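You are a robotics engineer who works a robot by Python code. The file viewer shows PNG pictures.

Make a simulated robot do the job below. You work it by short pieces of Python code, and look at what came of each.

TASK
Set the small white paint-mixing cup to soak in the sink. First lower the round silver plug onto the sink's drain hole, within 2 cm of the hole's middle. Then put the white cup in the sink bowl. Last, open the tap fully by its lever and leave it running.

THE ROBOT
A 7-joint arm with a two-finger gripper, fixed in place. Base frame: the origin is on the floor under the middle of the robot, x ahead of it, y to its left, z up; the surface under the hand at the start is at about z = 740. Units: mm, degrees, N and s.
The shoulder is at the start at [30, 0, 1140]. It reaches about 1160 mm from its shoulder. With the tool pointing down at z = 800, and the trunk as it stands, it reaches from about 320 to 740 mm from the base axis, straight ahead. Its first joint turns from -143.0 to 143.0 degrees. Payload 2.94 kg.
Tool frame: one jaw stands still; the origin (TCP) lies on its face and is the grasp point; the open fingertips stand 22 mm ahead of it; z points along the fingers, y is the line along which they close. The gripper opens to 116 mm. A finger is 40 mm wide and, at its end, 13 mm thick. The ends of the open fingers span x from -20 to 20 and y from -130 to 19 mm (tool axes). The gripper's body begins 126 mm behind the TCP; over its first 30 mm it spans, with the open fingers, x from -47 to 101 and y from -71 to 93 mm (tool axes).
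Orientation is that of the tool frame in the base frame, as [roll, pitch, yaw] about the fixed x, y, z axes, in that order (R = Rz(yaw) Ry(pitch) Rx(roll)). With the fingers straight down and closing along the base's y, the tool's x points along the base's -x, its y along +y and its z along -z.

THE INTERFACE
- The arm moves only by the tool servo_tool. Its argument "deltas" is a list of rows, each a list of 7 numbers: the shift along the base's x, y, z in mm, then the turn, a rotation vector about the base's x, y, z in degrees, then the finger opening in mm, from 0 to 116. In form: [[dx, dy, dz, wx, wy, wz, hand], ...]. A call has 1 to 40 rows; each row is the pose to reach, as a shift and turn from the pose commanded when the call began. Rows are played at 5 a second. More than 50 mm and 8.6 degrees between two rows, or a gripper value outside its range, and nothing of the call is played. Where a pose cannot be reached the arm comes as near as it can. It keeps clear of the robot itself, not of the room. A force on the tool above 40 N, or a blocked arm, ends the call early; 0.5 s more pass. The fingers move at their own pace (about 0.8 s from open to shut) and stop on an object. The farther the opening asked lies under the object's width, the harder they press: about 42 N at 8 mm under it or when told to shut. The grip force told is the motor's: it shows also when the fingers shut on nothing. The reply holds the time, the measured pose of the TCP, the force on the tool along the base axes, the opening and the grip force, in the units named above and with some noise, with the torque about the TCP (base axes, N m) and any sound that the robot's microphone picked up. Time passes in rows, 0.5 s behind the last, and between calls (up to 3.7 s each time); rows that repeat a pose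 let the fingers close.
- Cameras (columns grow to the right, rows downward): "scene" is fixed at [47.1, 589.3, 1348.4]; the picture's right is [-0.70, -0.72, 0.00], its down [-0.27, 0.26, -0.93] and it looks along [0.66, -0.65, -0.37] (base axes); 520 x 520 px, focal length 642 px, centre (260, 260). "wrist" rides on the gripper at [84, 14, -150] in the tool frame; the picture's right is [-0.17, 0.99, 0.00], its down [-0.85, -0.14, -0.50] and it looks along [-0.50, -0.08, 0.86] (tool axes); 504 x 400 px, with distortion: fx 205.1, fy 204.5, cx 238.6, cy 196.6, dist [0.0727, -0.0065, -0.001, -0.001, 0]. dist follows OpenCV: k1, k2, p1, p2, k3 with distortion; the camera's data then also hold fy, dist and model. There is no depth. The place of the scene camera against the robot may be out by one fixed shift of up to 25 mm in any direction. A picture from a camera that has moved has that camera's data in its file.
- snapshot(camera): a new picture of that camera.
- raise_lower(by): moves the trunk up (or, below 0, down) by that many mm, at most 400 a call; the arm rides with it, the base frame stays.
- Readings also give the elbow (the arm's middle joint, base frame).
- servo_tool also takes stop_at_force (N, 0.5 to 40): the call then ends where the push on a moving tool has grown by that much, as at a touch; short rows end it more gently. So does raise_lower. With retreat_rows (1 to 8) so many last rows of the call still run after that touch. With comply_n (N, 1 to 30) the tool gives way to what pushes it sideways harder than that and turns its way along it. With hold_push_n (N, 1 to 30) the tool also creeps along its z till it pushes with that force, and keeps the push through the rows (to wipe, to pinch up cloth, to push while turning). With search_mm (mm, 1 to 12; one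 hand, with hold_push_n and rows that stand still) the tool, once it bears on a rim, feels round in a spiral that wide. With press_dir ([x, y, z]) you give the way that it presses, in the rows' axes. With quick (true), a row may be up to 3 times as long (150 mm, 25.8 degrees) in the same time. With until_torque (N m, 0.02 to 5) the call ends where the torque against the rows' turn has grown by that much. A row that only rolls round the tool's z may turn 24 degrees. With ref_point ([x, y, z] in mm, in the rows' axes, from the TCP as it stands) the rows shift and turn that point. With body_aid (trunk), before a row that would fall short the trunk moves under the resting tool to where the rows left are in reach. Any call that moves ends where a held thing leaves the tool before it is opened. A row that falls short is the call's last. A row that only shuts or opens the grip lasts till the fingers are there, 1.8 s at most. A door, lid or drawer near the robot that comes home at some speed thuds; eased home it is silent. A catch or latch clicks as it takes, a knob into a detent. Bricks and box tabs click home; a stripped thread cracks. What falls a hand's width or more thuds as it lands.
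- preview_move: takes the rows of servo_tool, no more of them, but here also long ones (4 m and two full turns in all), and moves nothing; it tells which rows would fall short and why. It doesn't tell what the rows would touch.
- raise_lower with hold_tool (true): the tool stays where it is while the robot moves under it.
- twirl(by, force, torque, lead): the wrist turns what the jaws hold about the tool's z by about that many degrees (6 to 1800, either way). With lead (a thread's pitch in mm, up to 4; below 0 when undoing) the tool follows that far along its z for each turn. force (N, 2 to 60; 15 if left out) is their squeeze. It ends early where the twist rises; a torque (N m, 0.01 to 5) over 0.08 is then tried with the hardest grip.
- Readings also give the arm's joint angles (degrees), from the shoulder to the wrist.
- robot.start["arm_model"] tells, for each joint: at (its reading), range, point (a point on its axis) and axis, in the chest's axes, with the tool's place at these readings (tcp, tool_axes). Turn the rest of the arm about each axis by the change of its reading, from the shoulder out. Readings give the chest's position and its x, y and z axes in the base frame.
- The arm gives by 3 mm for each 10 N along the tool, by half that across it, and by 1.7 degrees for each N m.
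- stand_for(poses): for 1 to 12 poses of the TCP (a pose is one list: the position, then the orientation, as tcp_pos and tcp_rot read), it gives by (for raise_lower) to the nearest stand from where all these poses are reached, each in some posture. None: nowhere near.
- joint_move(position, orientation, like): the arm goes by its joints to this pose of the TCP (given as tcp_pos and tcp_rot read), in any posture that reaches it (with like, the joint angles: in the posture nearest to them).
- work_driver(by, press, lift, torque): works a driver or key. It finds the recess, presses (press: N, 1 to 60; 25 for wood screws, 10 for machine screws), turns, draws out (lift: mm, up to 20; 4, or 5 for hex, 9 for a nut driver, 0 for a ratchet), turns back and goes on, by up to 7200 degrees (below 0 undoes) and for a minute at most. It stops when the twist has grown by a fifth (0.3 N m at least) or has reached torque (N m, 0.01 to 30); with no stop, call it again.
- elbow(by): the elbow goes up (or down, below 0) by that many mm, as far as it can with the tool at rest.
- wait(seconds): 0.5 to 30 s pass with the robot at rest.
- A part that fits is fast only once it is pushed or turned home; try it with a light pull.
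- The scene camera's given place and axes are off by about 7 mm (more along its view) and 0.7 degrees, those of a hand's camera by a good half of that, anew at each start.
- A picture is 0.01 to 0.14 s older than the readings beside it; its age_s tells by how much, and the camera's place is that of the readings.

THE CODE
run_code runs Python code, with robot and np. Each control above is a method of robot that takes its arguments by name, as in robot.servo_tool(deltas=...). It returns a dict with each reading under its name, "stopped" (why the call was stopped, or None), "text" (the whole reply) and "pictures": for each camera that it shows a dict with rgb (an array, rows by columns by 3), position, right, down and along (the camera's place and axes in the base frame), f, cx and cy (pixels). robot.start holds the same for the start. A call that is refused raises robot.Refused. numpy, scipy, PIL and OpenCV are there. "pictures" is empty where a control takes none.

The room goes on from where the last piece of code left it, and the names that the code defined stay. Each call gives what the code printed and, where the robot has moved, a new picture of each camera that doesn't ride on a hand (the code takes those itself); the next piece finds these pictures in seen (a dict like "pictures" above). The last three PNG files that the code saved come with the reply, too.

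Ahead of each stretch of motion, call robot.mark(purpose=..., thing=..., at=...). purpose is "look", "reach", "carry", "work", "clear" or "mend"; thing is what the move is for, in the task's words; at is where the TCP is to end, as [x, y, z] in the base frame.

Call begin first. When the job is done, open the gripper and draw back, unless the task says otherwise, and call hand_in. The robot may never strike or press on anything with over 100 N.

Request:
begin()

```text
The code runs in /workdir/runs/start0.
time: 0.0
tcp_pos: [556.2, 318.7, 1286.1]
tcp_rot: [-179.9, -0.2, 179.9]
wrist_force: [-0.5, 0.2, -0.6]
moment: [-0.01, 0.01, -0.04]
opening: 116.0
grip_force: 0.1
joint angles: [-26.8, 16.2, -2.6, 5.7, 3.6, 36.2, 31.9]
elbow: [360.3, 197.3, 1585.8]
trunk travel left (down, up): [-319.0, 171.0]
chest position: [2.5, 1.1, 1224.6]
chest axes: [[1.0, -0.0004, -0.0019], [0.0004, 1.0, -0.0012], [0.0019, 0.0012, 1.0]]
at 0 s; pictures: scene
```

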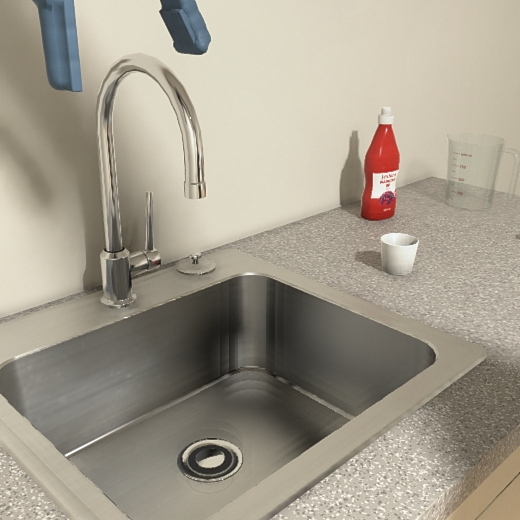

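```python
from PIL import Image
import json
print(robot.start.keys())
for k,v in robot.start.items():
    if k!='pictures': print(k, v)
s=robot.snapshot(camera='scene'); w=robot.snapshot(camera='wrist')
print(s['text']); print(w['text'])
S=s['pictures']['scene']; W=w['pictures']['wrist']
print({k:v for k,v in S.items() if k!='rgb'})
print({k:v for k,v in W.items() if k!='rgb'})
Image.fromarray(S['rgb']).resize((1560,1560),Image.LANCZOS).save('s0.png')
Image.fromarray(W['rgb']).resize((1512,1200),Image.LANCZOS).save('w0.png')
```

```text
dict_keys(['stopped', 'text', 'time', 'tcp_pos', 'tcp_rot', 'wrist_force', 'moment', 'opening', 'grip_force', 'joint angles', 'elbow', 'trunk travel left (down, up)', 'chest position', 'chest axes', 'pictures', 'arm_model'])
stopped None
text time: 0.0
tcp_pos: [556.2, 318.7, 1286.1]
tcp_rot: [-179.9, -0.2, 179.9]
wrist_force: [-0.5, 0.2, -0.6]
moment: [-0.01, 0.01, -0.04]
opening: 116.0
grip_force: 0.1
joint angles: [-26.8, 16.2, -2.6, 5.7, 3.6, 36.2, 31.9]
elbow: [360.3, 197.3, 1585.8]
trunk travel left (down, up): [-319.0, 171.0]
chest position: [2.5, 1.1, 1224.6]
chest axes: [[1.0, -0.0004, -0.0019], [0.0004, 1.0, -0.0012], [0.0019, 0.0012, 1.0]]
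time 0.0
tcp_pos [556.2, 318.7, 1286.1]
tcp_rot [-179.9, -0.2, 179.9]
wrist_force [-0.5, 0.2, -0.6]
moment [-0.01, 0.01, -0.04]
opening 116.0
grip_force 0.1
joint angles [-26.8, 16.2, -2.6, 5.7, 3.6, 36.2, 31.9]
elbow [360.3, 197.3, 1585.8]
trunk travel left (down, up) [-319.0, 171.0]
chest position [2.5, 1.1, 1224.6]
chest axes [[1.0, -0.0004, -0.0019], [0.0004, 1.0, -0.0012], [0.0019, 0.0012, 1.0]]
arm_model {'at': [-26.79, 16.2, -2.63, 5.66, 3.65, 36.19, 31.92], 'range': [[-141.0, 141.0], [-24.0, 37.0], [-36.0, 36.0], [-17.0, 37.0], [-164.0, 164.0], [-39.0, 39.0], [-172.0, 172.0]], 'point': [[27.9, -1.4, -84.0], [77.1, 23.4, 124.2], [166.7, 72.1, 214.6], [357.8, 196.1, 361.7], [412.6, 230.2, 383.6], [551.1, 316.4, 327.8], [551.2, 316.5, 267.8]], 'axis': [[0.0019, 0.0012, -1.0], [-1.352, 2.6781, 0.0007], [1.1837, 0.598, -1.4971], [-2.0402, 3.4321, -0.2421], [0.8039, 0.5005, 0.3214], [-1.5854, 2.5469, -0.001], [0.0026, 0.0013, -1.0]], 'slides': [False, False, False, False, False, False, False], 'tcp': [551.8, 316.7, 64.8], 'tool_axes': [[-1.0, 0.0004, -0.0026], [0.0004, 1.0, 0.0013], [0.0026, 0.0013, -1.0]]}
taken
taken
{'position': array([  47.1,  589.3, 1348.4]), 'right': array([-0.6989, -0.7152,  0.    ]), 'down': array([-0.265 ,  0.259 , -0.9288]), 'along': array([ 0.6643, -0.6492, -0.3705]), 'f': 641.7, 'cx': 260.0, 'cy': 260.0, 'age_s': 0.033}
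{'position': array([ 474.2,  333.2, 1436.5]), 'right': array([ 1.671e-01,  9.859e-01, -2.000e-04]), 'down': array([ 0.8527, -0.1443,  0.5023]), 'along': array([ 0.4952, -0.0841, -0.8647]), 'f': 205.1, 'cx': 238.6, 'cy': 196.6, 'fy': 204.5, 'dist': array([ 0.0727, -0.0065, -0.001 , -0.001 ,  0.    ]), 'model': 'radial', 'age_s': 0.046}
at 0 s; pictures: s0.png, w0.png
```

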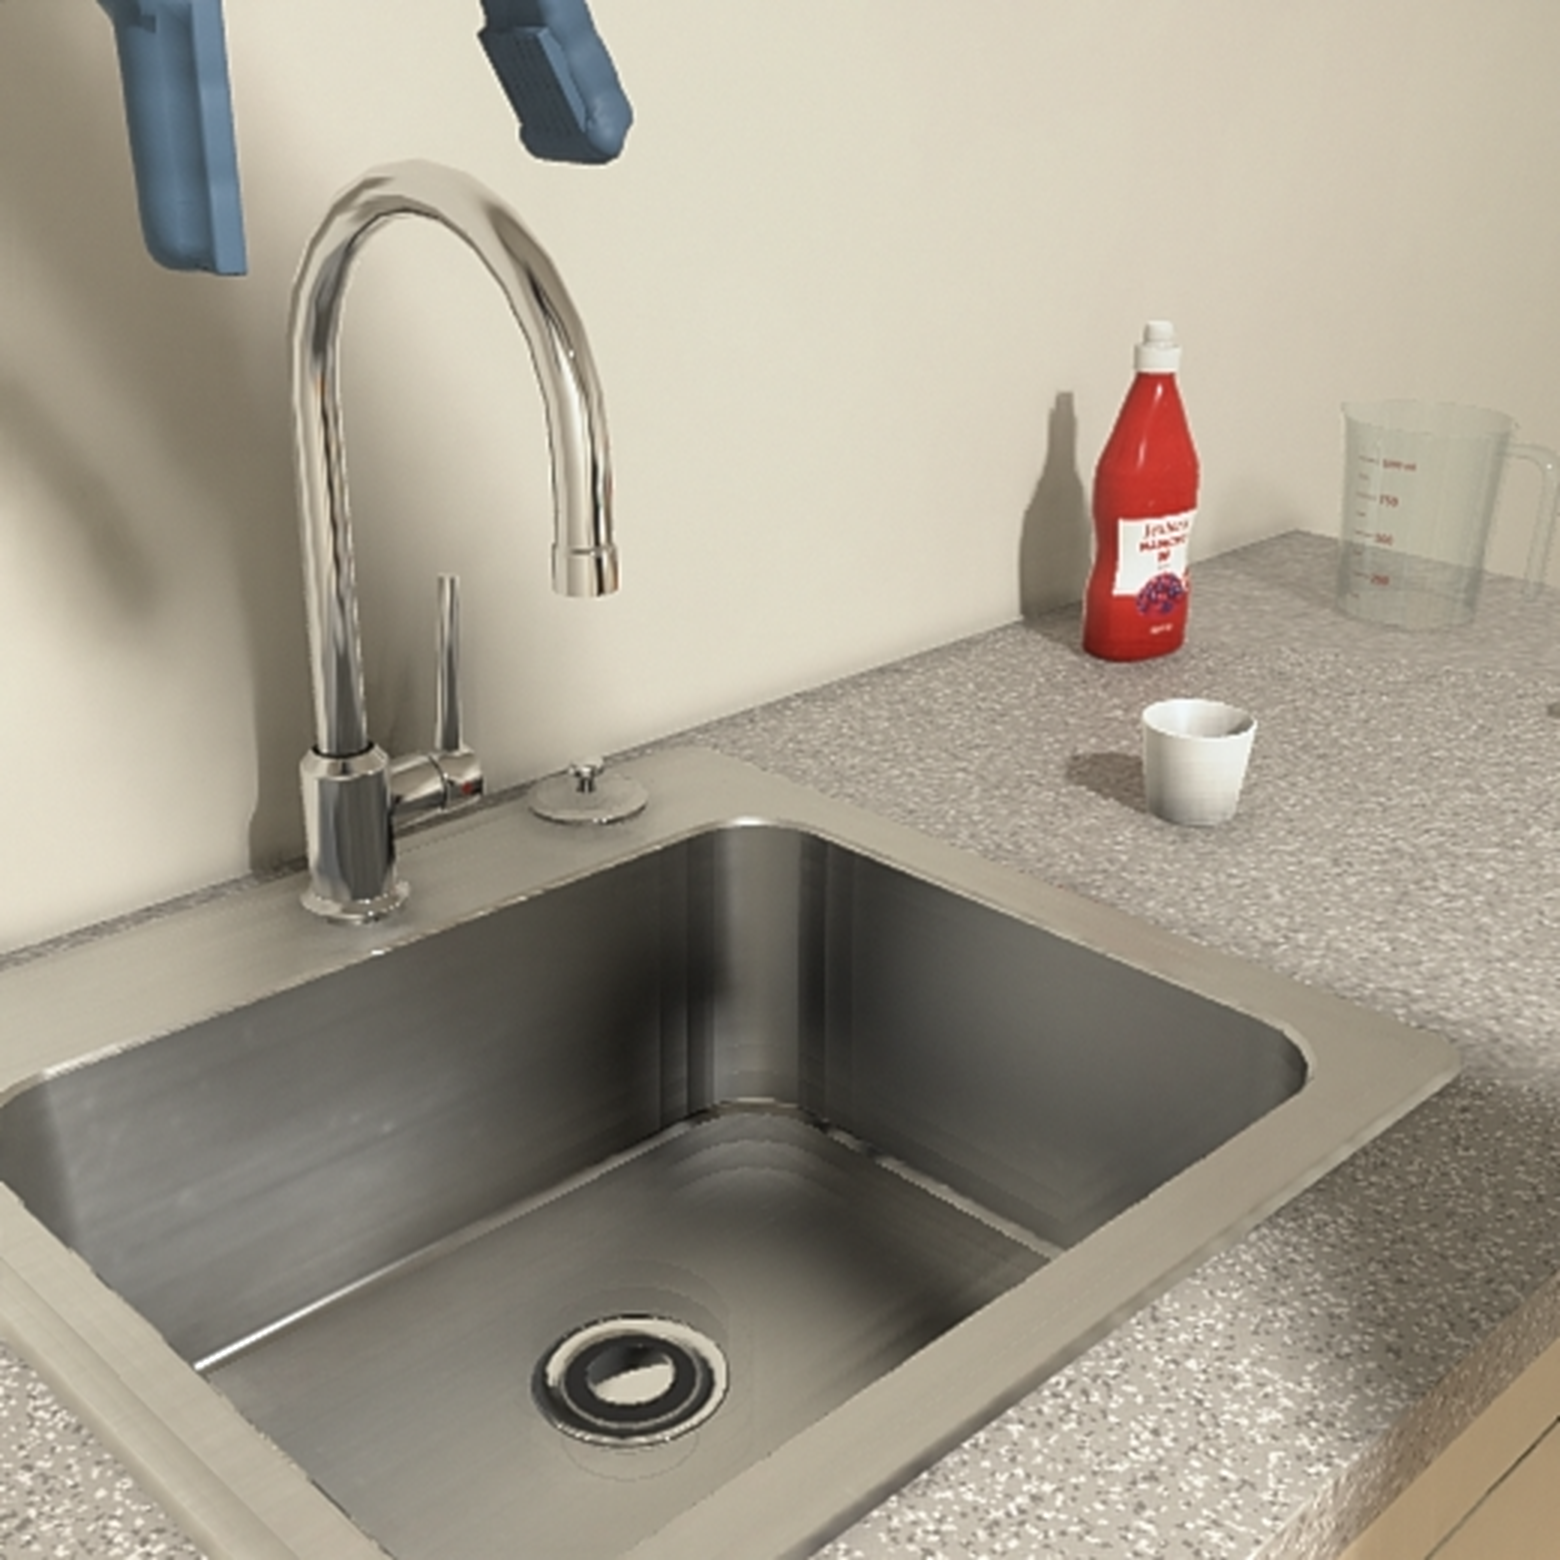

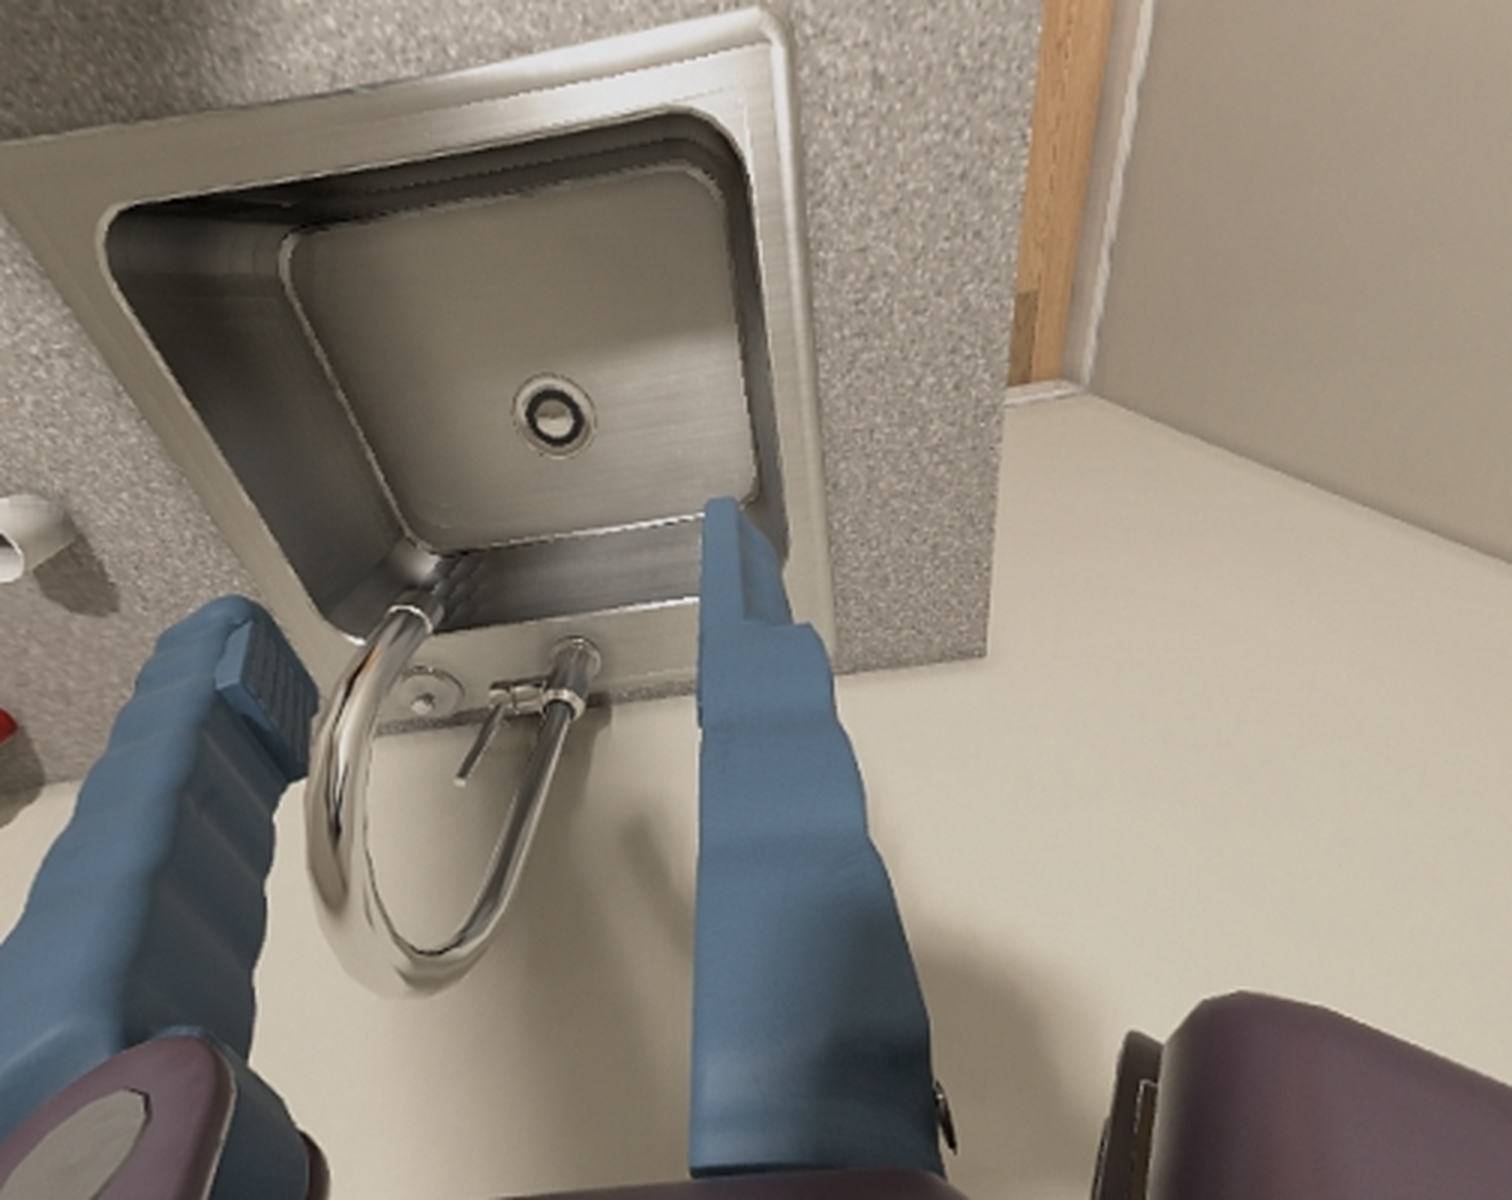

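```python
import cv2
from scipy.spatial.transform import Rotation as Rot
def ray(C,u,v):
    if 'dist' in C and C.get('dist') is not None:
        K=np.array([[C['f'],0,C['cx']],[0,C['fy'],C['cy']],[0,0,1]])
        p=cv2.undistortPoints(np.array([[[u,v]]],float),K,np.array(C['dist'],float))[0,0]
    else:
        p=[(u-C['cx'])/C['f'],(v-C['cy'])/C['f']]
    d=np.array(C['right'])*p[0]+np.array(C['down'])*p[1]+np.array(C['along'])
    return np.array(C['position'],float), d/np.linalg.norm(d)
def proj(C,P):
    P=np.atleast_2d(P).astype(float)-np.array(C['position'])
    Q=np.stack([P@C['right'],P@C['down'],P@C['along']],1)
    if 'dist' in C and C.get('dist') is not None:
        K=np.array([[C['f'],0,C['cx']],[0,C['fy'],C['cy']],[0,0,1]])
        return cv2.projectPoints(Q,np.zeros(3),np.zeros(3),K,np.array(C['dist'],float))[0][:,0]
    return np.stack([C['cx']+C['f']*Q[:,0]/Q[:,2],C['cy']+C['f']*Q[:,1]/Q[:,2]],1)
def tri(*obs):
    A=np.zeros((3,3));b=np.zeros(3);rs=[]
    for C,u,v in obs:
        o,d=ray(C,u,v);M=np.eye(3)-np.outer(d,d);A+=M;b+=M@o;rs.append((o,M))
    P=np.linalg.solve(A,b)
    return P.round(1),[round(float(np.linalg.norm(M@(P-o))),1) for o,M in rs]
def onz(C,u,v,z):
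    o,d=ray(C,u,v);return (o+d*(z-o[2])/d[2]).round(1)
def crop(C,u0,v0,u1,v1,sc,name,grid=10):
    im=Image.fromarray(C['rgb'][v0:v1,u0:u1]).resize(((u1-u0)*sc,(v1-v0)*sc),Image.BICUBIC)
    a=np.array(im)
    for u in range((u0//grid+1)*grid,u1,grid):
        x=int((u-u0+0.5)*sc); cv2.line(a,(x,0),(x,8),(255,0,0),1); cv2.putText(a,str(u),(x-12,20),0,0.4,(255,0,0),1)
    for v in range((v0//grid+1)*grid,v1,grid):
        y=int((v-v0+0.5)*sc); cv2.line(a,(0,y),(8,y),(255,0,0),1); cv2.putText(a,str(v),(10,y+4),0,0.4,(255,0,0),1)
    Image.fromarray(a).save(name)
S0,W0=S,W
f=lambda x,y:((x+.5)/3-.5,(y+.5)/3-.5)
for n,a,b in [('drain',(630,1378),(554,415)),('plugknob',(586,767),(421,707)),('levertip',(448,577),(460,781)),('tapbase',(355,905),(577,657)),('spout',(585,592),(417,603)),('cupbase',(1193,808),(55,525))]:
    print(n,tri((S,*f(*a)),(W,*f(*b))))
crop(S,90,170,230,320,9,'a.png'); crop(W,110,190,220,280,11,'b.png')
```

```text
drain (array([615.4, 131.5, 760.8]), [0.3, 0.3])
plugknob (array([826.2, -20.9, 964. ]), [1.2, 1.2])
levertip (array([ 802.3,   77.5, 1095.8]), [1.3, 1.3])
tapbase (array([812.8, 135.4, 937.2]), [0.9, 0.9])
spout (array([ 625.1,  134.9, 1136.3]), [2.0, 2.0])
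cupbase (array([ 605.5, -269.3,  927.6]), [9.7, 9.7])
at 0 s; pictures: a.png, b.png
```

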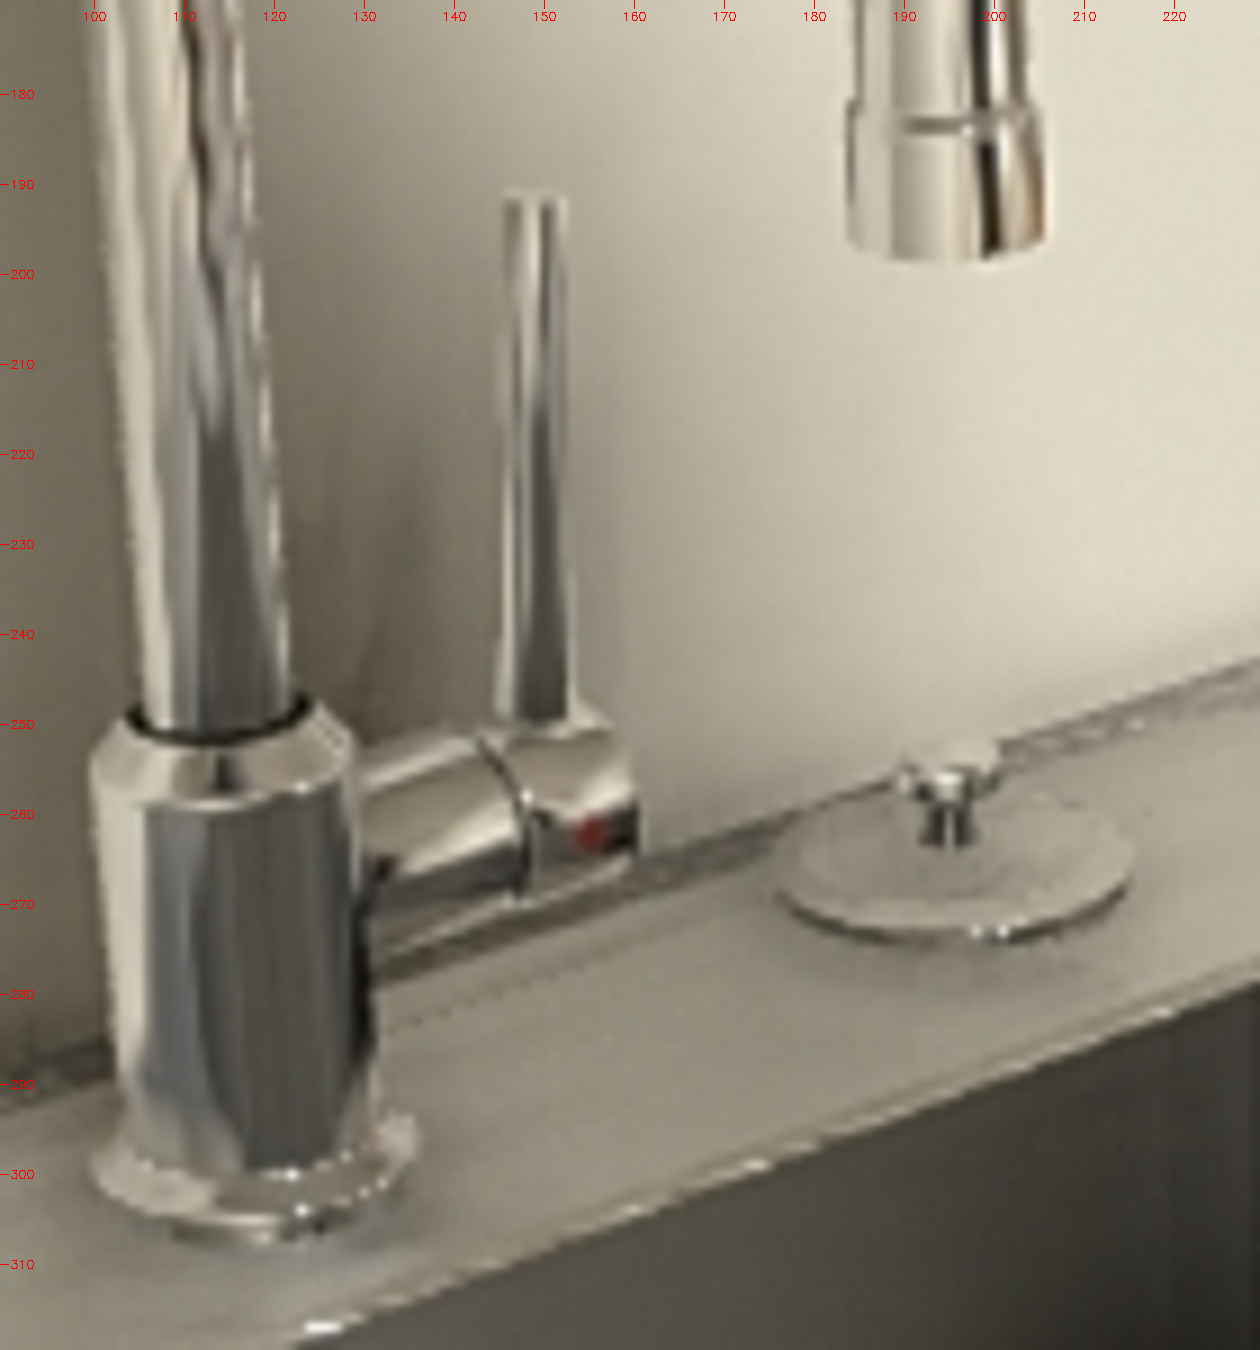

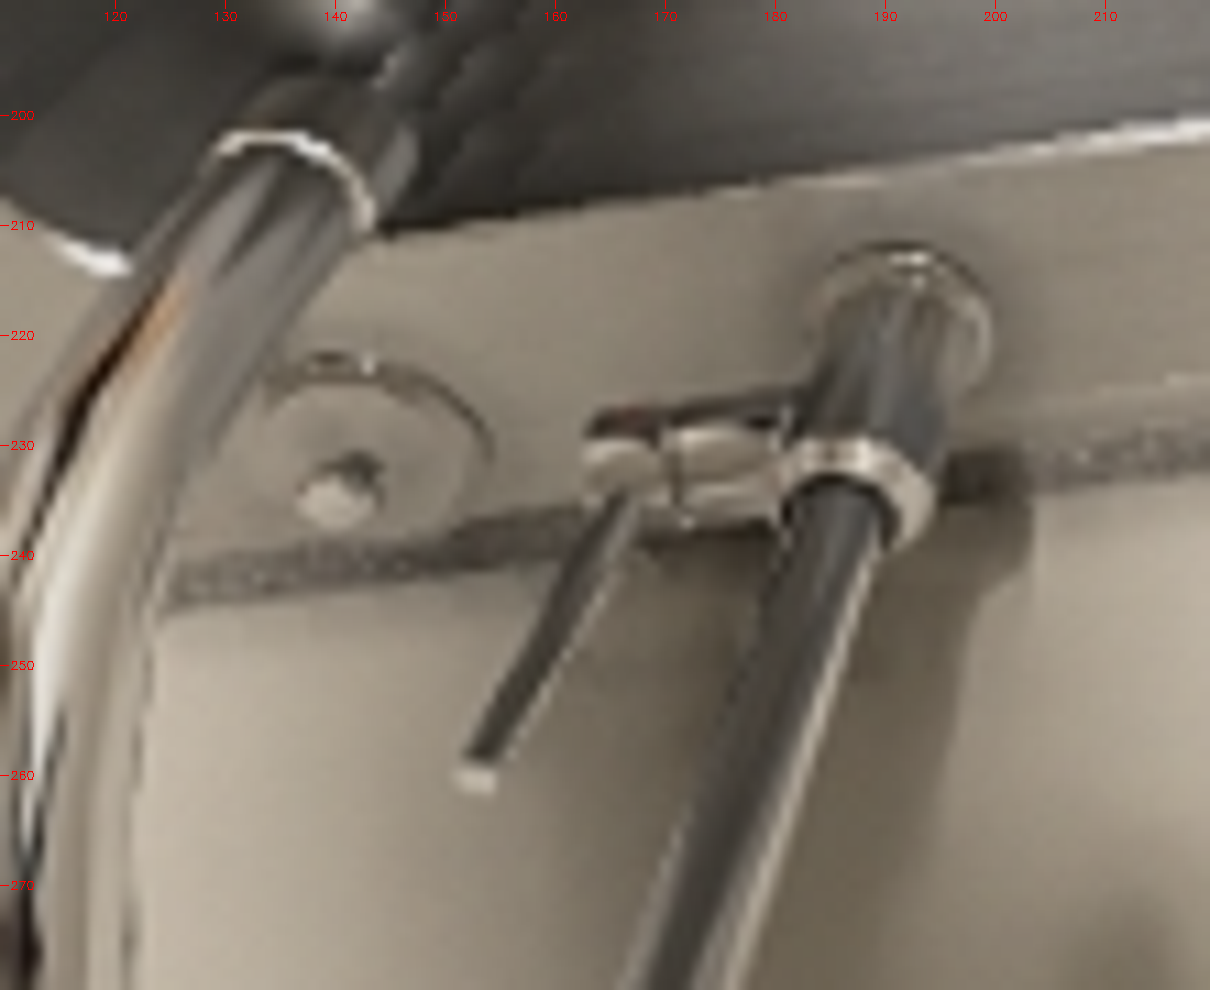

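```python
def Rm(rot): return Rot.from_euler('xyz',rot,degrees=True).as_matrix()
st=robot.start
R0=Rm(st['tcp_rot']);p0=np.array(st['tcp_pos'])
pts=np.array([[x,y,z] for x in(-20,20) for y in (0,13) for z in (22,)]+[[0,0,0],[0,0,22],[0,-116,0],[0,-116,22],[0,-130,22]])
for t,u,w_ in zip(pts,proj(S,pts@R0.T+p0),proj(W,pts@R0.T+p0)): print(t,u.round(1),w_.round(1))
crop(S,20,0,230,110,7,'a.png'); crop(W,30,150,330,400,5,'b.png',20)
for z in (915,925,935):
  print(z)
  for n,a in [('wall1',(0,955)),('wall2',(690,725)),('wall3',(1295,531)),('rimcorner back',(700,745)),('rimcorner front',(1465,1050)),('in back',(375,952)),('in back2',(650,848)),('in right',(1000,906)),('in right2',(1250,1015)),('in front',(1000,1290)),('in front2',(650,1540)),('in left',(200,1370)),('counter front',(1400,1430)),('cup',(1193,808)),('plug',(590,803)),('bottle',(1135,645))]:
    print('  ',n,onz(S,*f(*a),z))
  for n,a in [('wall1',(985,656)),('wall2',(400,732)),('wall3',(50,785)),('in back',(600,610)),('in front',(400,163)),('in right',(200,420)),('in left',(768,350)),('plug',(428,691))]:
    print('  W',n,onz(W,*f(*a),z))
```

```text
[-20   0  22] [ 57.6 108.4] [241.4 199. ]
[-20  13  22] [ 43.6 110. ] [254.5 197.1]
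[20  0 22] [ 81.1 113.4] [234.1 160.7]
[20 13 22] [ 66.8 115.2] [248.8 158.3]
[0 0 0] [66.1 84.2] [237.9 192.4]
[ 0  0 22] [ 69.1 110.9] [237.9 180.9]
[   0 -116    0] [177.   74.1] [104.7 211.8]
[   0 -116   22] [178.2  97.7] [117.9 198.7]
[   0 -130   22] [189.6  96.3] [103.5 200.7]
915
   wall1 [928.2 269.2 915. ]
   wall2 [ 936.7 -196.7  915. ]
   wall3 [ 935.3 -926.2  915. ]
   rimcorner back [ 904.6 -176.5  915. ]
   rimcorner front [ 375.4 -161.9  915. ]
   in back [801.2 134.5 915. ]
   in back2 [803.1 -47.1 915. ]
   in right [ 618.1 -128.7  915. ]
   in right2 [ 461.2 -120.7  915. ]
   in front [409.2 123.5 915. ]
   in front2 [404.4 296.1 915. ]
   in left [572.8 354.9 915. ]
   counter front [269.1  87.3 915. ]
   cup [ 624.6 -313.2  915. ]
   plug [877.9 -64.9 915. ]
   bottle [ 835.3 -546.5  915. ]
  W wall1 [896. 542. 915.]
  W wall2 [893.  -92.3 915. ]
  W wall3 [ 896.  -483.2  915. ]
  W in back [775.3 164.2 915. ]
  W in front [407.6 128.  915. ]
  W in right [ 545.4 -102.7  915. ]
  W in left [562.  359.3 915. ]
  W plug [843.6 -40.6 915. ]
925
   wall1 [907.9 276.6 925. ]
   wall2 [ 916.2 -178.6  925. ]
   wall3 [ 914.8 -891.2  925. ]
   rimcorner back [ 884.8 -158.8  925. ]
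   rimcorner front [ 367.8 -144.6  925. ]
   in back [783.8 145.  925. ]
   in back2 [785.6 -32.4 925. ]
   in right [ 604.9 -112.2  925. ]
   in right2 [ 451.6 -104.4  925. ]
   in front [400.8 134.3 925. ]
   in front2 [396.2 302.8 925. ]
   in left [560.7 360.3 925. ]
   counter front [264.   98.9 925. ]
   cup [ 611.2 -292.4  925. ]
   plug [858.8 -49.8 925. ]
   bottle [ 817.2 -520.3  925. ]
  W wall1 [887.9 538.  925. ]
  W wall2 [884.9 -84.1 925. ]
  W wall3 [ 887.9 -467.6  925. ]
  W in back [769.6 167.4 925. ]
  W in front [408.9 131.9 925. ]
  W in right [544.1 -94.4 925. ]
  W in left [560.3 358.8 925. ]
  W plug [836.5 -33.4 925. ]
935
   wall1 [887.5 284.  935. ]
   wall2 [ 895.7 -160.4  935. ]
   wall3 [ 894.3 -856.3  935. ]
   rimcorner back [ 865.  -141.1  935. ]
   rimcorner front [ 360.2 -127.2  935. ]
   in back [766.4 155.5 935. ]
   in back2 [768.2 -17.7 935. ]
   in right [591.8 -95.6 935. ]
   in right2 [442. -88. 935.]
   in front [392.5 145.  935. ]
   in front2 [387.9 309.6 935. ]
   in left [548.6 365.7 935. ]
   counter front [258.9 110.5 935. ]
   cup [ 597.9 -271.5  935. ]
   plug [839.6 -34.7 935. ]
   bottle [ 799.  -494.1  935. ]
  W wall1 [879.8 534.  935. ]
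  W wall2 [876.9 -76.  935. ]
  W wall3 [ 879.8 -451.9  935. ]
  W in back [763.8 170.7 935. ]
  W in front [410.1 135.8 935. ]
  W in right [542.7 -86.  935. ]
  W in left [558.6 358.3 935. ]
  W plug [829.4 -26.2 935. ]
at 0 s; pictures: a.png, b.png
```

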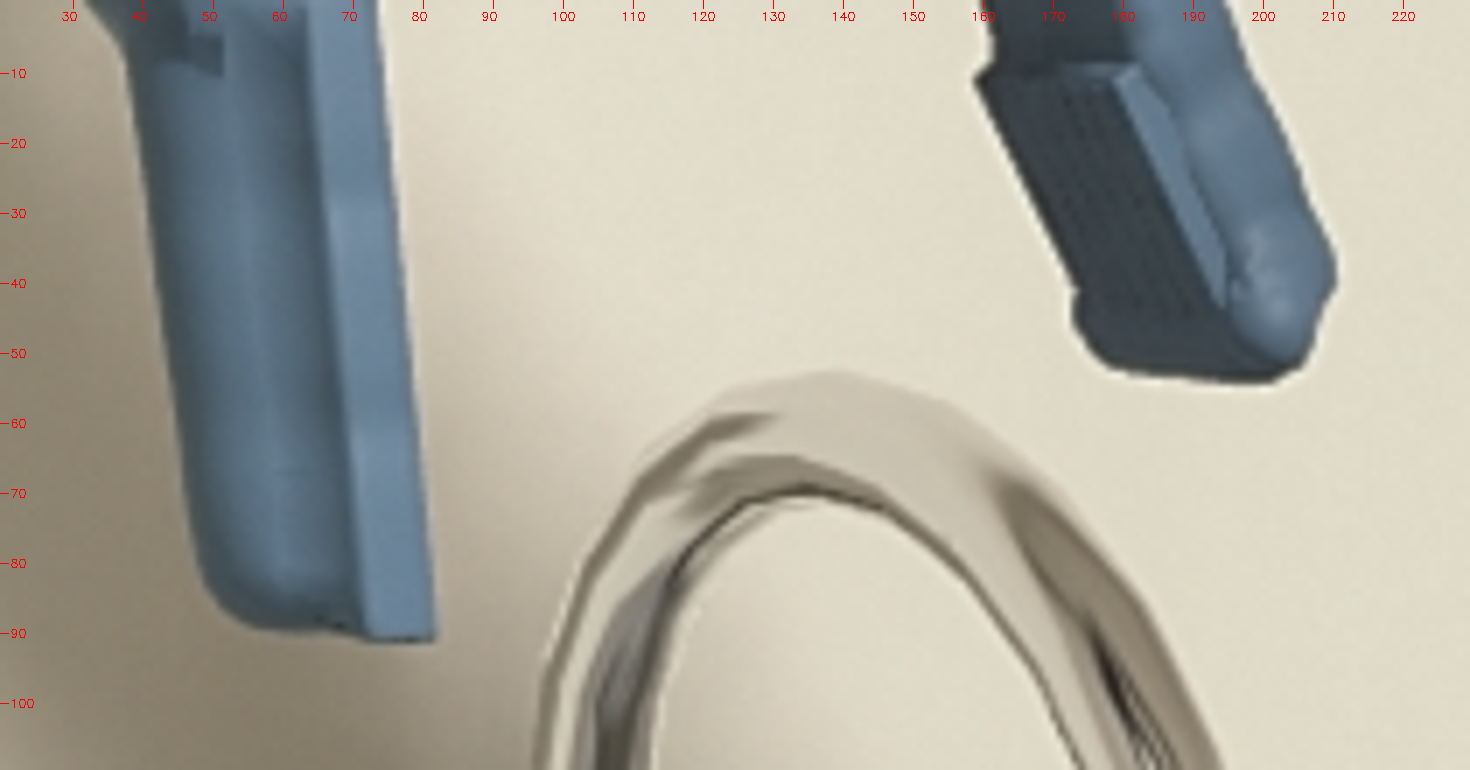

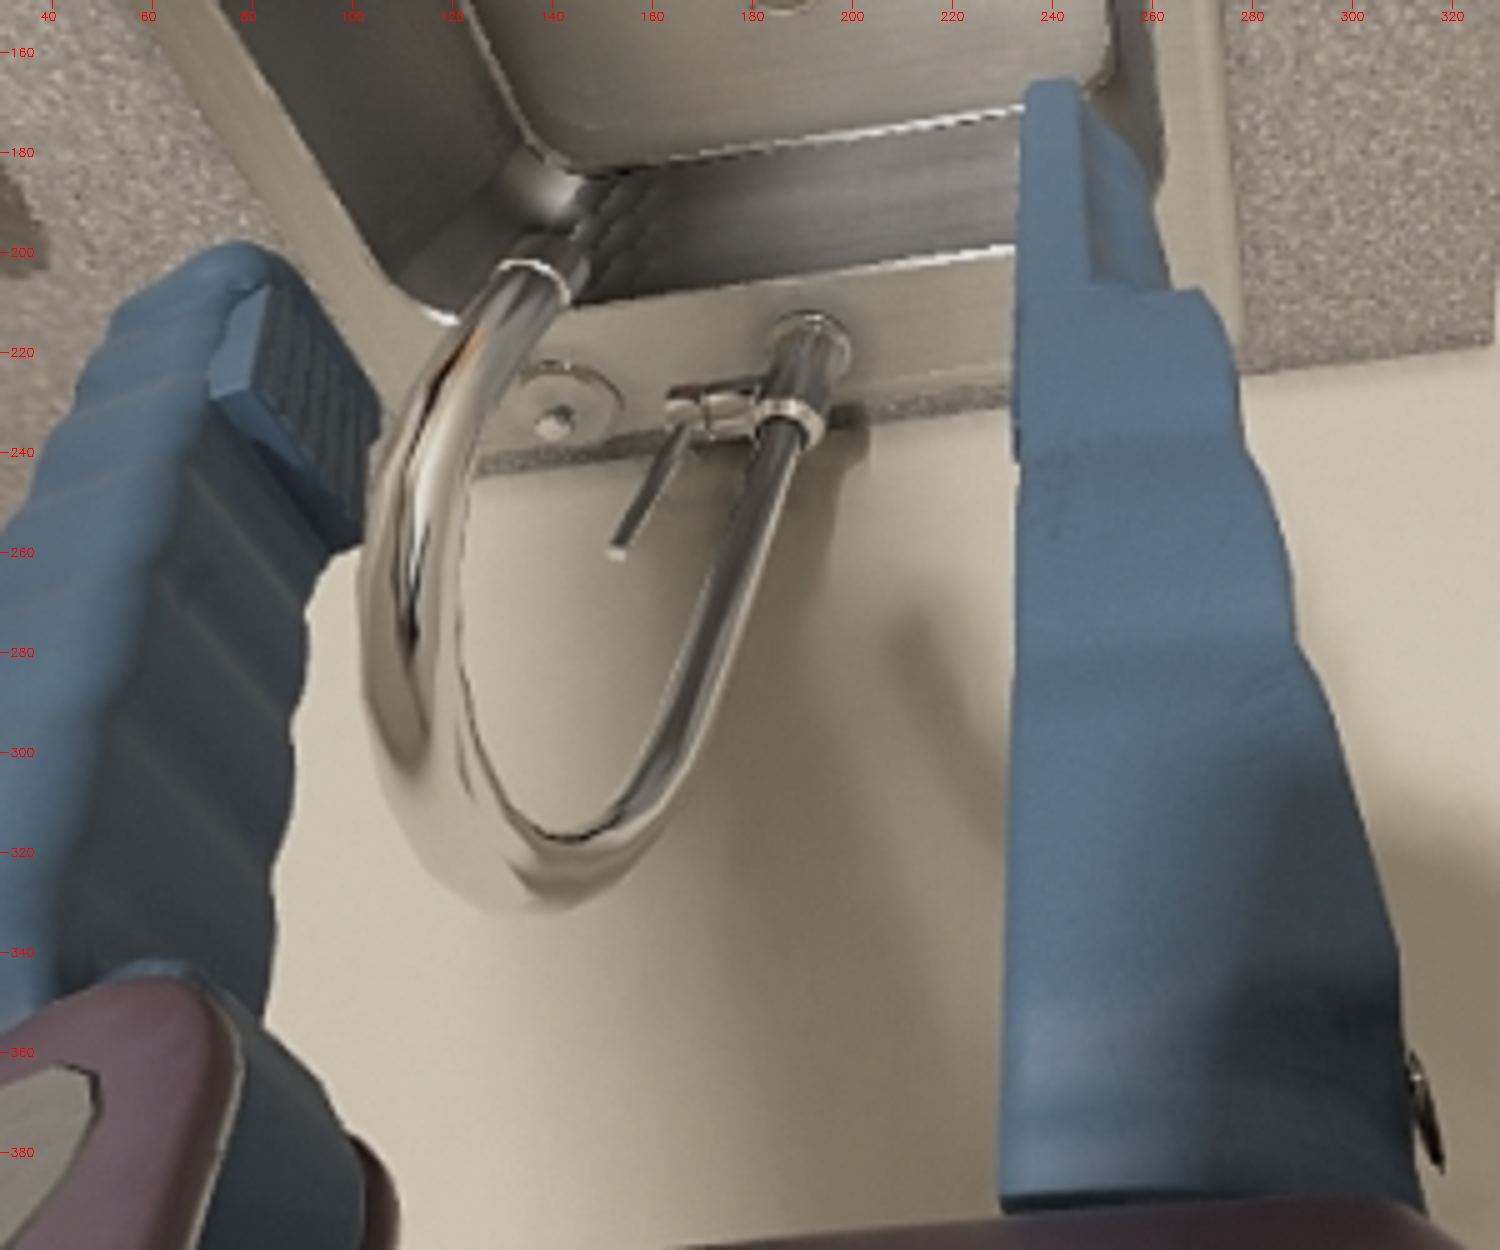

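```python
def shiftS(C,d=(0,0,-17)):
    C=dict(C);C['position']=np.array(C['position'])+np.array(d);return C
Sc=shiftS(S0)
for n,a,b in [('drain',f(630,1378),f(554,415)),('knobtop',(194.8,254),(140,235.2)),('disc',(196,265),(142.5,231)),('levertip',(149,191.5),(152.8,260.3)),('leverfoot',(149,250),(167,234.5)),('tapbase',(118,299),(191.5,219)),('spoutring',(194.5,181.5),(135.5,208)),('reddot',(155,262),(166.5,227.7))]:
    print(n,tri((Sc,*a),(W0,*b)))
RD=np.diag([-1.,1,-1])
def ori(yaw,tilt,roll=0): return (Rot.from_euler('z',yaw,degrees=True)*Rot.from_euler('y',-tilt,degrees=True)).as_matrix()@RD@Rot.from_euler('z',roll,degrees=True).as_matrix()
def eul(R): return Rot.from_matrix(R).as_euler('xyz',degrees=True).round(2).tolist()
cmd={'p':p0.copy(),'R':R0.copy(),'o':116.}
def row(p,R,o): return [*(np.array(p,float)-cmd['p']).tolist(),*Rot.from_matrix(R@cmd['R'].T).as_rotvec(degrees=True).tolist(),float(o)]
for n,p,R in [('plug',[830,-22,955],ori(30,20)),('plug15',[830,-22,955],ori(30,15)),('drain',[620,140,775],ori(10,20)),('cup',[610,-255,955],ori(0,0)),('cup10',[610,-255,955],ori(0,10)),('cupplace',[560,40,780],ori(0,10))]:
    print(n,robot.stand_for(poses=[[*p,*eul(R)]])['text'])
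    print('   ',robot.preview_move(deltas=[row([540,0,1250],ori(10,10),60),row(p,R,40)])['text'])
```

```text
drain (array([620.8, 125.6, 737.7]), [1.5, 1.5])
knobtop (array([843.7, -36.4, 940.7]), [0.5, 0.5])
disc (array([843.9, -37.8, 920.2]), [0.2, 0.2])
levertip (array([ 827.4,   59.1, 1071.1]), [0.3, 0.3])
leverfoot (array([824.8,  67.3, 980.6]), [0.2, 0.2])
tapbase (array([828.8, 125.1, 915.3]), [1.3, 1.3])
spoutring (array([ 640.3,  121.8, 1132.9]), [1.6, 1.6])
reddot (array([813.7,  64.8, 963.3]), [0.7, 0.7])
plug by: 0.0
    every row is in reach
plug15 by: 0.0
    every row is in reach
drain by: 0.0
    every row is in reach
cup by: 0.0
    every row is in reach
cup10 by: 0.0
    every row is in reach
cupplace by: 0.0
    every row is in reach
at 0 s; pictures: scene
```

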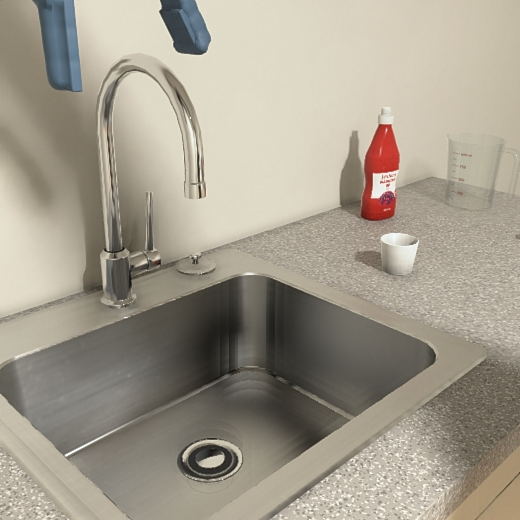

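```python
from scipy.interpolate import CubicSpline, PchipInterpolator
def plan(wps,step=40,rstep=7,ease=True,minrows=2):
    """wps: list of (p,R,o); smooth path from the commanded pose"""
    P=[cmd['p']]+[np.array(w[0],float) for w in wps]
    V=[np.zeros(3)]+[Rot.from_matrix(w[1]@cmd['R'].T).as_rotvec(degrees=True) for w in wps]
    O=[cmd['o']]+[w[2] for w in wps]
    t=[0]
    for i in range(1,len(P)): t.append(t[-1]+max(np.linalg.norm(P[i]-P[i-1])/step,np.linalg.norm(V[i]-V[i-1])/rstep,0.05))
    t=np.array(t)
    sp=PchipInterpolator(t,np.c_[P,V,O])
    n=max(minrows,int(np.ceil(t[-1]*(1.08 if len(wps)>1 else 1)))+(2 if ease else 0))
    while True:
        wgt=np.ones(n)
        if ease and n>=4: wgt[0]=.45;wgt[1]=.85;wgt[-2]=.75;wgt[-1]=.35
        u=np.cumsum(wgt)/wgt.sum()*t[-1]
        X=sp(u); Y=np.vstack([sp(0),X])
        if np.linalg.norm(np.diff(Y[:,:3],axis=0),axis=1).max()<49 and np.linalg.norm(np.diff(Y[:,3:6],axis=0),axis=1).max()<8.4: break
        n+=1
    return [(x[:3],Rot.from_rotvec(x[3:6],degrees=True).as_matrix()@cmd['R'],float(np.clip(x[6],0,116))) for x in X]
log=[]
def play(poses,**kw):
    global last
    r=robot.servo_tool(deltas=[row(*q) for q in poses],**kw)
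    if r['stopped'] or 'comply_n' in kw or 'hold_push_n' in kw:
        cmd.update(p=np.array(r['tcp_pos'],float),R=Rm(r['tcp_rot']),o=poses[-1][2])
    else: cmd.update(p=np.array(poses[-1][0],float),R=poses[-1][1],o=poses[-1][2])
    last=r;log.append(r);print(r['text']);return r
def prev(poses): print(len(poses),robot.preview_move(deltas=[row(*q) for q in poses])['text'])
def boxes(o):
    return {'fix':([-20,0,-60],[20,19,22]),'fix2':([-25,0,-126],[25,35,-60]),'mov':([-20,-o-16,-60],[20,-o*.6,22]),'mov2':([-22,-o*.6-30,-126],[22,0,-60]),'body':([-47,-71,-156],[101,93,-126]),'body2':([-55,-75,-215],[110,95,-156]),'wrist':([-55,-55,-320],[55,55,-215])}
tapx,tapy=829,124
def mkobs():
    ob=[]
    for z in np.arange(915,1170,10): ob.append(('riser',[tapx,tapy,z],24 if z<1000 else 13))
    for a in np.arange(0,181,6): ob.append(('arc',[tapx-95+95*np.cos(np.radians(a)),tapy,1160+95*np.sin(np.radians(a))],13))
    for z in np.arange(1118,1165,10): ob.append(('spout',[tapx-190,tapy,z],14))
    for z in np.arange(980,1072,6): ob.append(('lever',[tapx-2,tapy-57-(z-980)*.09,z],6))
    for y in np.arange(0,60,6): ob.append(('hub',[tapx,tapy-y,965],16))
    return ob
obs=mkobs(); wallx=896
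def clear(poses,verbose=True):
    best={}
    for i,(p,R,o) in enumerate(poses):
        for bn,(lo,hi) in boxes(o).items():
            lo=np.array(lo);hi=np.array(hi)
            for n,c,r in obs:
                q=R.T@(np.array(c)-p);d=np.linalg.norm(q-np.clip(q,lo,hi))-r
                if d<best.get(n,(1e9,))[0]: best[n]=(round(d),bn,i)
            cs=np.array([[x,y,z] for x in (lo[0],hi[0]) for y in (lo[1],hi[1]) for z in (lo[2],hi[2])])@R.T+p
            d=wallx-cs[:,0].max()
            if d<best.get('wall',(1e9,))[0]: best['wall']=(round(d),bn,i)
            for c in cs:
                ins=min(c[0]-407,778-c[0],c[1]+105,358-c[1])
                d=(c[2]-917) if ins<0 else (np.hypot(ins,c[2]-917) if c[2]>917 else min(ins,c[2]-742))
                if d<best.get('sink',(1e9,))[0]: best['sink']=(round(d),bn,i)
    print(best)
Rg=ori(30,17)
knob=np.array([844,-37,941.])
pg=knob+Rg@np.array([0,15,-12.])
pre=pg-Rg[:,2]*110
path=plan([([535,150,1255],ori(8,8),80),([600,-35,1175],ori(20,14),50),(pre,Rg,36)],step=45)
print(pg,pre);clear(path);prev(path);clear([(pg,Rg,36)])
for q in path: print(q[0].round(),q[2])
```

```text
[833.46158412 -25.76384917 952.47565707] [ 805.60943852  -41.84429293 1057.66918023]
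{'riser': (93, 'body', 16), 'arc': (64, 'body', 13), 'spout': (84, 'fix', 6), 'lever': (68, 'fix', 16), 'hub': (98, 'fix', 16), 'wall': (42, 'mov', 16), 'sink': (114, 'mov', 16)}
17 every row is in reach
{'riser': (61, 'body2', 0), 'arc': (69, 'body2', 0), 'spout': (118, 'body2', 0), 'lever': (27, 'body', 0), 'hub': (55, 'fix', 0), 'wall': (14, 'mov', 0), 'sink': (9, 'mov', 0)}
[ 551.  300. 1284.] 111.71657221785678
[ 543.  266. 1280.] 103.88423320742875
[ 538.  226. 1273.] 95.18333410977462
[ 536.  187. 1264.] 87.14580336995446
[ 535.  149. 1255.] 79.88530938086562
[ 538.  108. 1243.] 73.07027847632841
[ 548.   62. 1229.] 66.49651133069595
[ 561.   18. 1214.] 60.42369408316498
[ 578.  -16. 1196.] 55.111512872932344
[ 596.  -34. 1179.] 50.819653839194814
[ 616.  -37. 1161.] 47.42773212614319
[ 643.  -38. 1143.] 44.256604929617076
[ 676.  -40. 1123.] 41.40400036700134
[ 714.  -41. 1103.] 39.00088177782547
[ 756.  -42. 1082.] 37.17821250161899
[ 789.  -42. 1065.] 36.27091304003603
[ 806.  -42. 1058.] 36.0
at 0 s; pictures: scene
```

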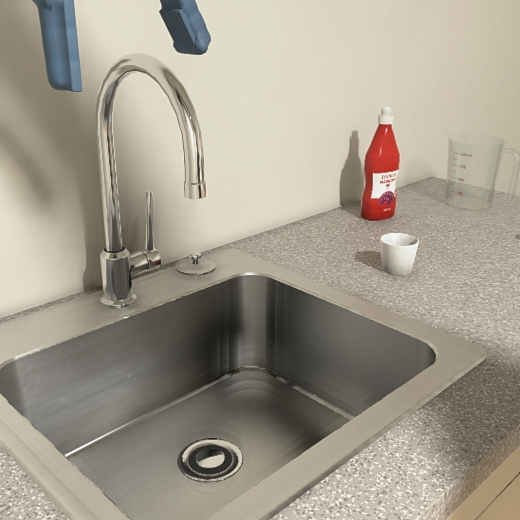

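```python
Rg=ori(28,15)
pg=knob+Rg@np.array([0,15,-12.])
pre=pg-Rg[:,2]*85
path=plan([([545,150,1255],ori(8,7),80),([615,-10,1175],ori(19,12),52),(pre,Rg,36)],step=45)
clear(path);clear([(pg,Rg,36)])
robot.mark(purpose='reach',thing='round silver plug',at=pg.round().tolist())
r=play(path)
def look():
    s=robot.snapshot(camera='scene')['pictures']['scene']; w=robot.snapshot(camera='wrist')['pictures']['wrist']
    Image.fromarray(s['rgb']).resize((1300,1300),Image.LANCZOS).save('s.png')
    Image.fromarray(w['rgb']).resize((1512,1200),Image.LANCZOS).save('w.png')
    return s,w
S1,W1=look();r1=r
print(cmd['p'],eul(cmd['R']))
```

```text
{'riser': (72, 'body', 16), 'arc': (49, 'body', 12), 'spout': (70, 'fix', 6), 'lever': (63, 'fix2', 16), 'hub': (78, 'fix', 16), 'wall': (35, 'body2', 16), 'sink': (91, 'fix', 16)}
{'riser': (53, 'body2', 0), 'arc': (60, 'body2', 0), 'spout': (114, 'body2', 0), 'lever': (20, 'body', 0), 'hub': (55, 'fix', 0), 'wall': (15, 'mov', 0), 'sink': (9, 'fix', 0)}
time: 4.1
tcp_pos: [816.6, -37.4, 1034.6]
tcp_rot: [179.9, 15.1, -151.9]
wrist_force: [0.5, 0.6, -0.8]
moment: [0.0, -0.03, -0.02]
opening: 37.3
grip_force: 0.1
joint angles: [-5.0, 27.8, 7.9, 1.0, 7.8, 26.9, -39.5]
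elbow: [518.8, -39.5, 1365.0]
joints allow a turn about the tool's z of: [210.0, -140.0]
trunk travel left (down, up): [-319.0, 171.0]
chest position: [2.9, -0.3, 1224.8]
chest axes: [[1.0, -0.0002, -0.0026], [0.0002, 1.0, 0.0003], [0.0026, -0.0003, 1.0]]
[ 814.79113223  -35.54207972 1034.69480515] [-180.0, 15.0, -152.0]
at 4 s; pictures: scene, s.png, w.png
```

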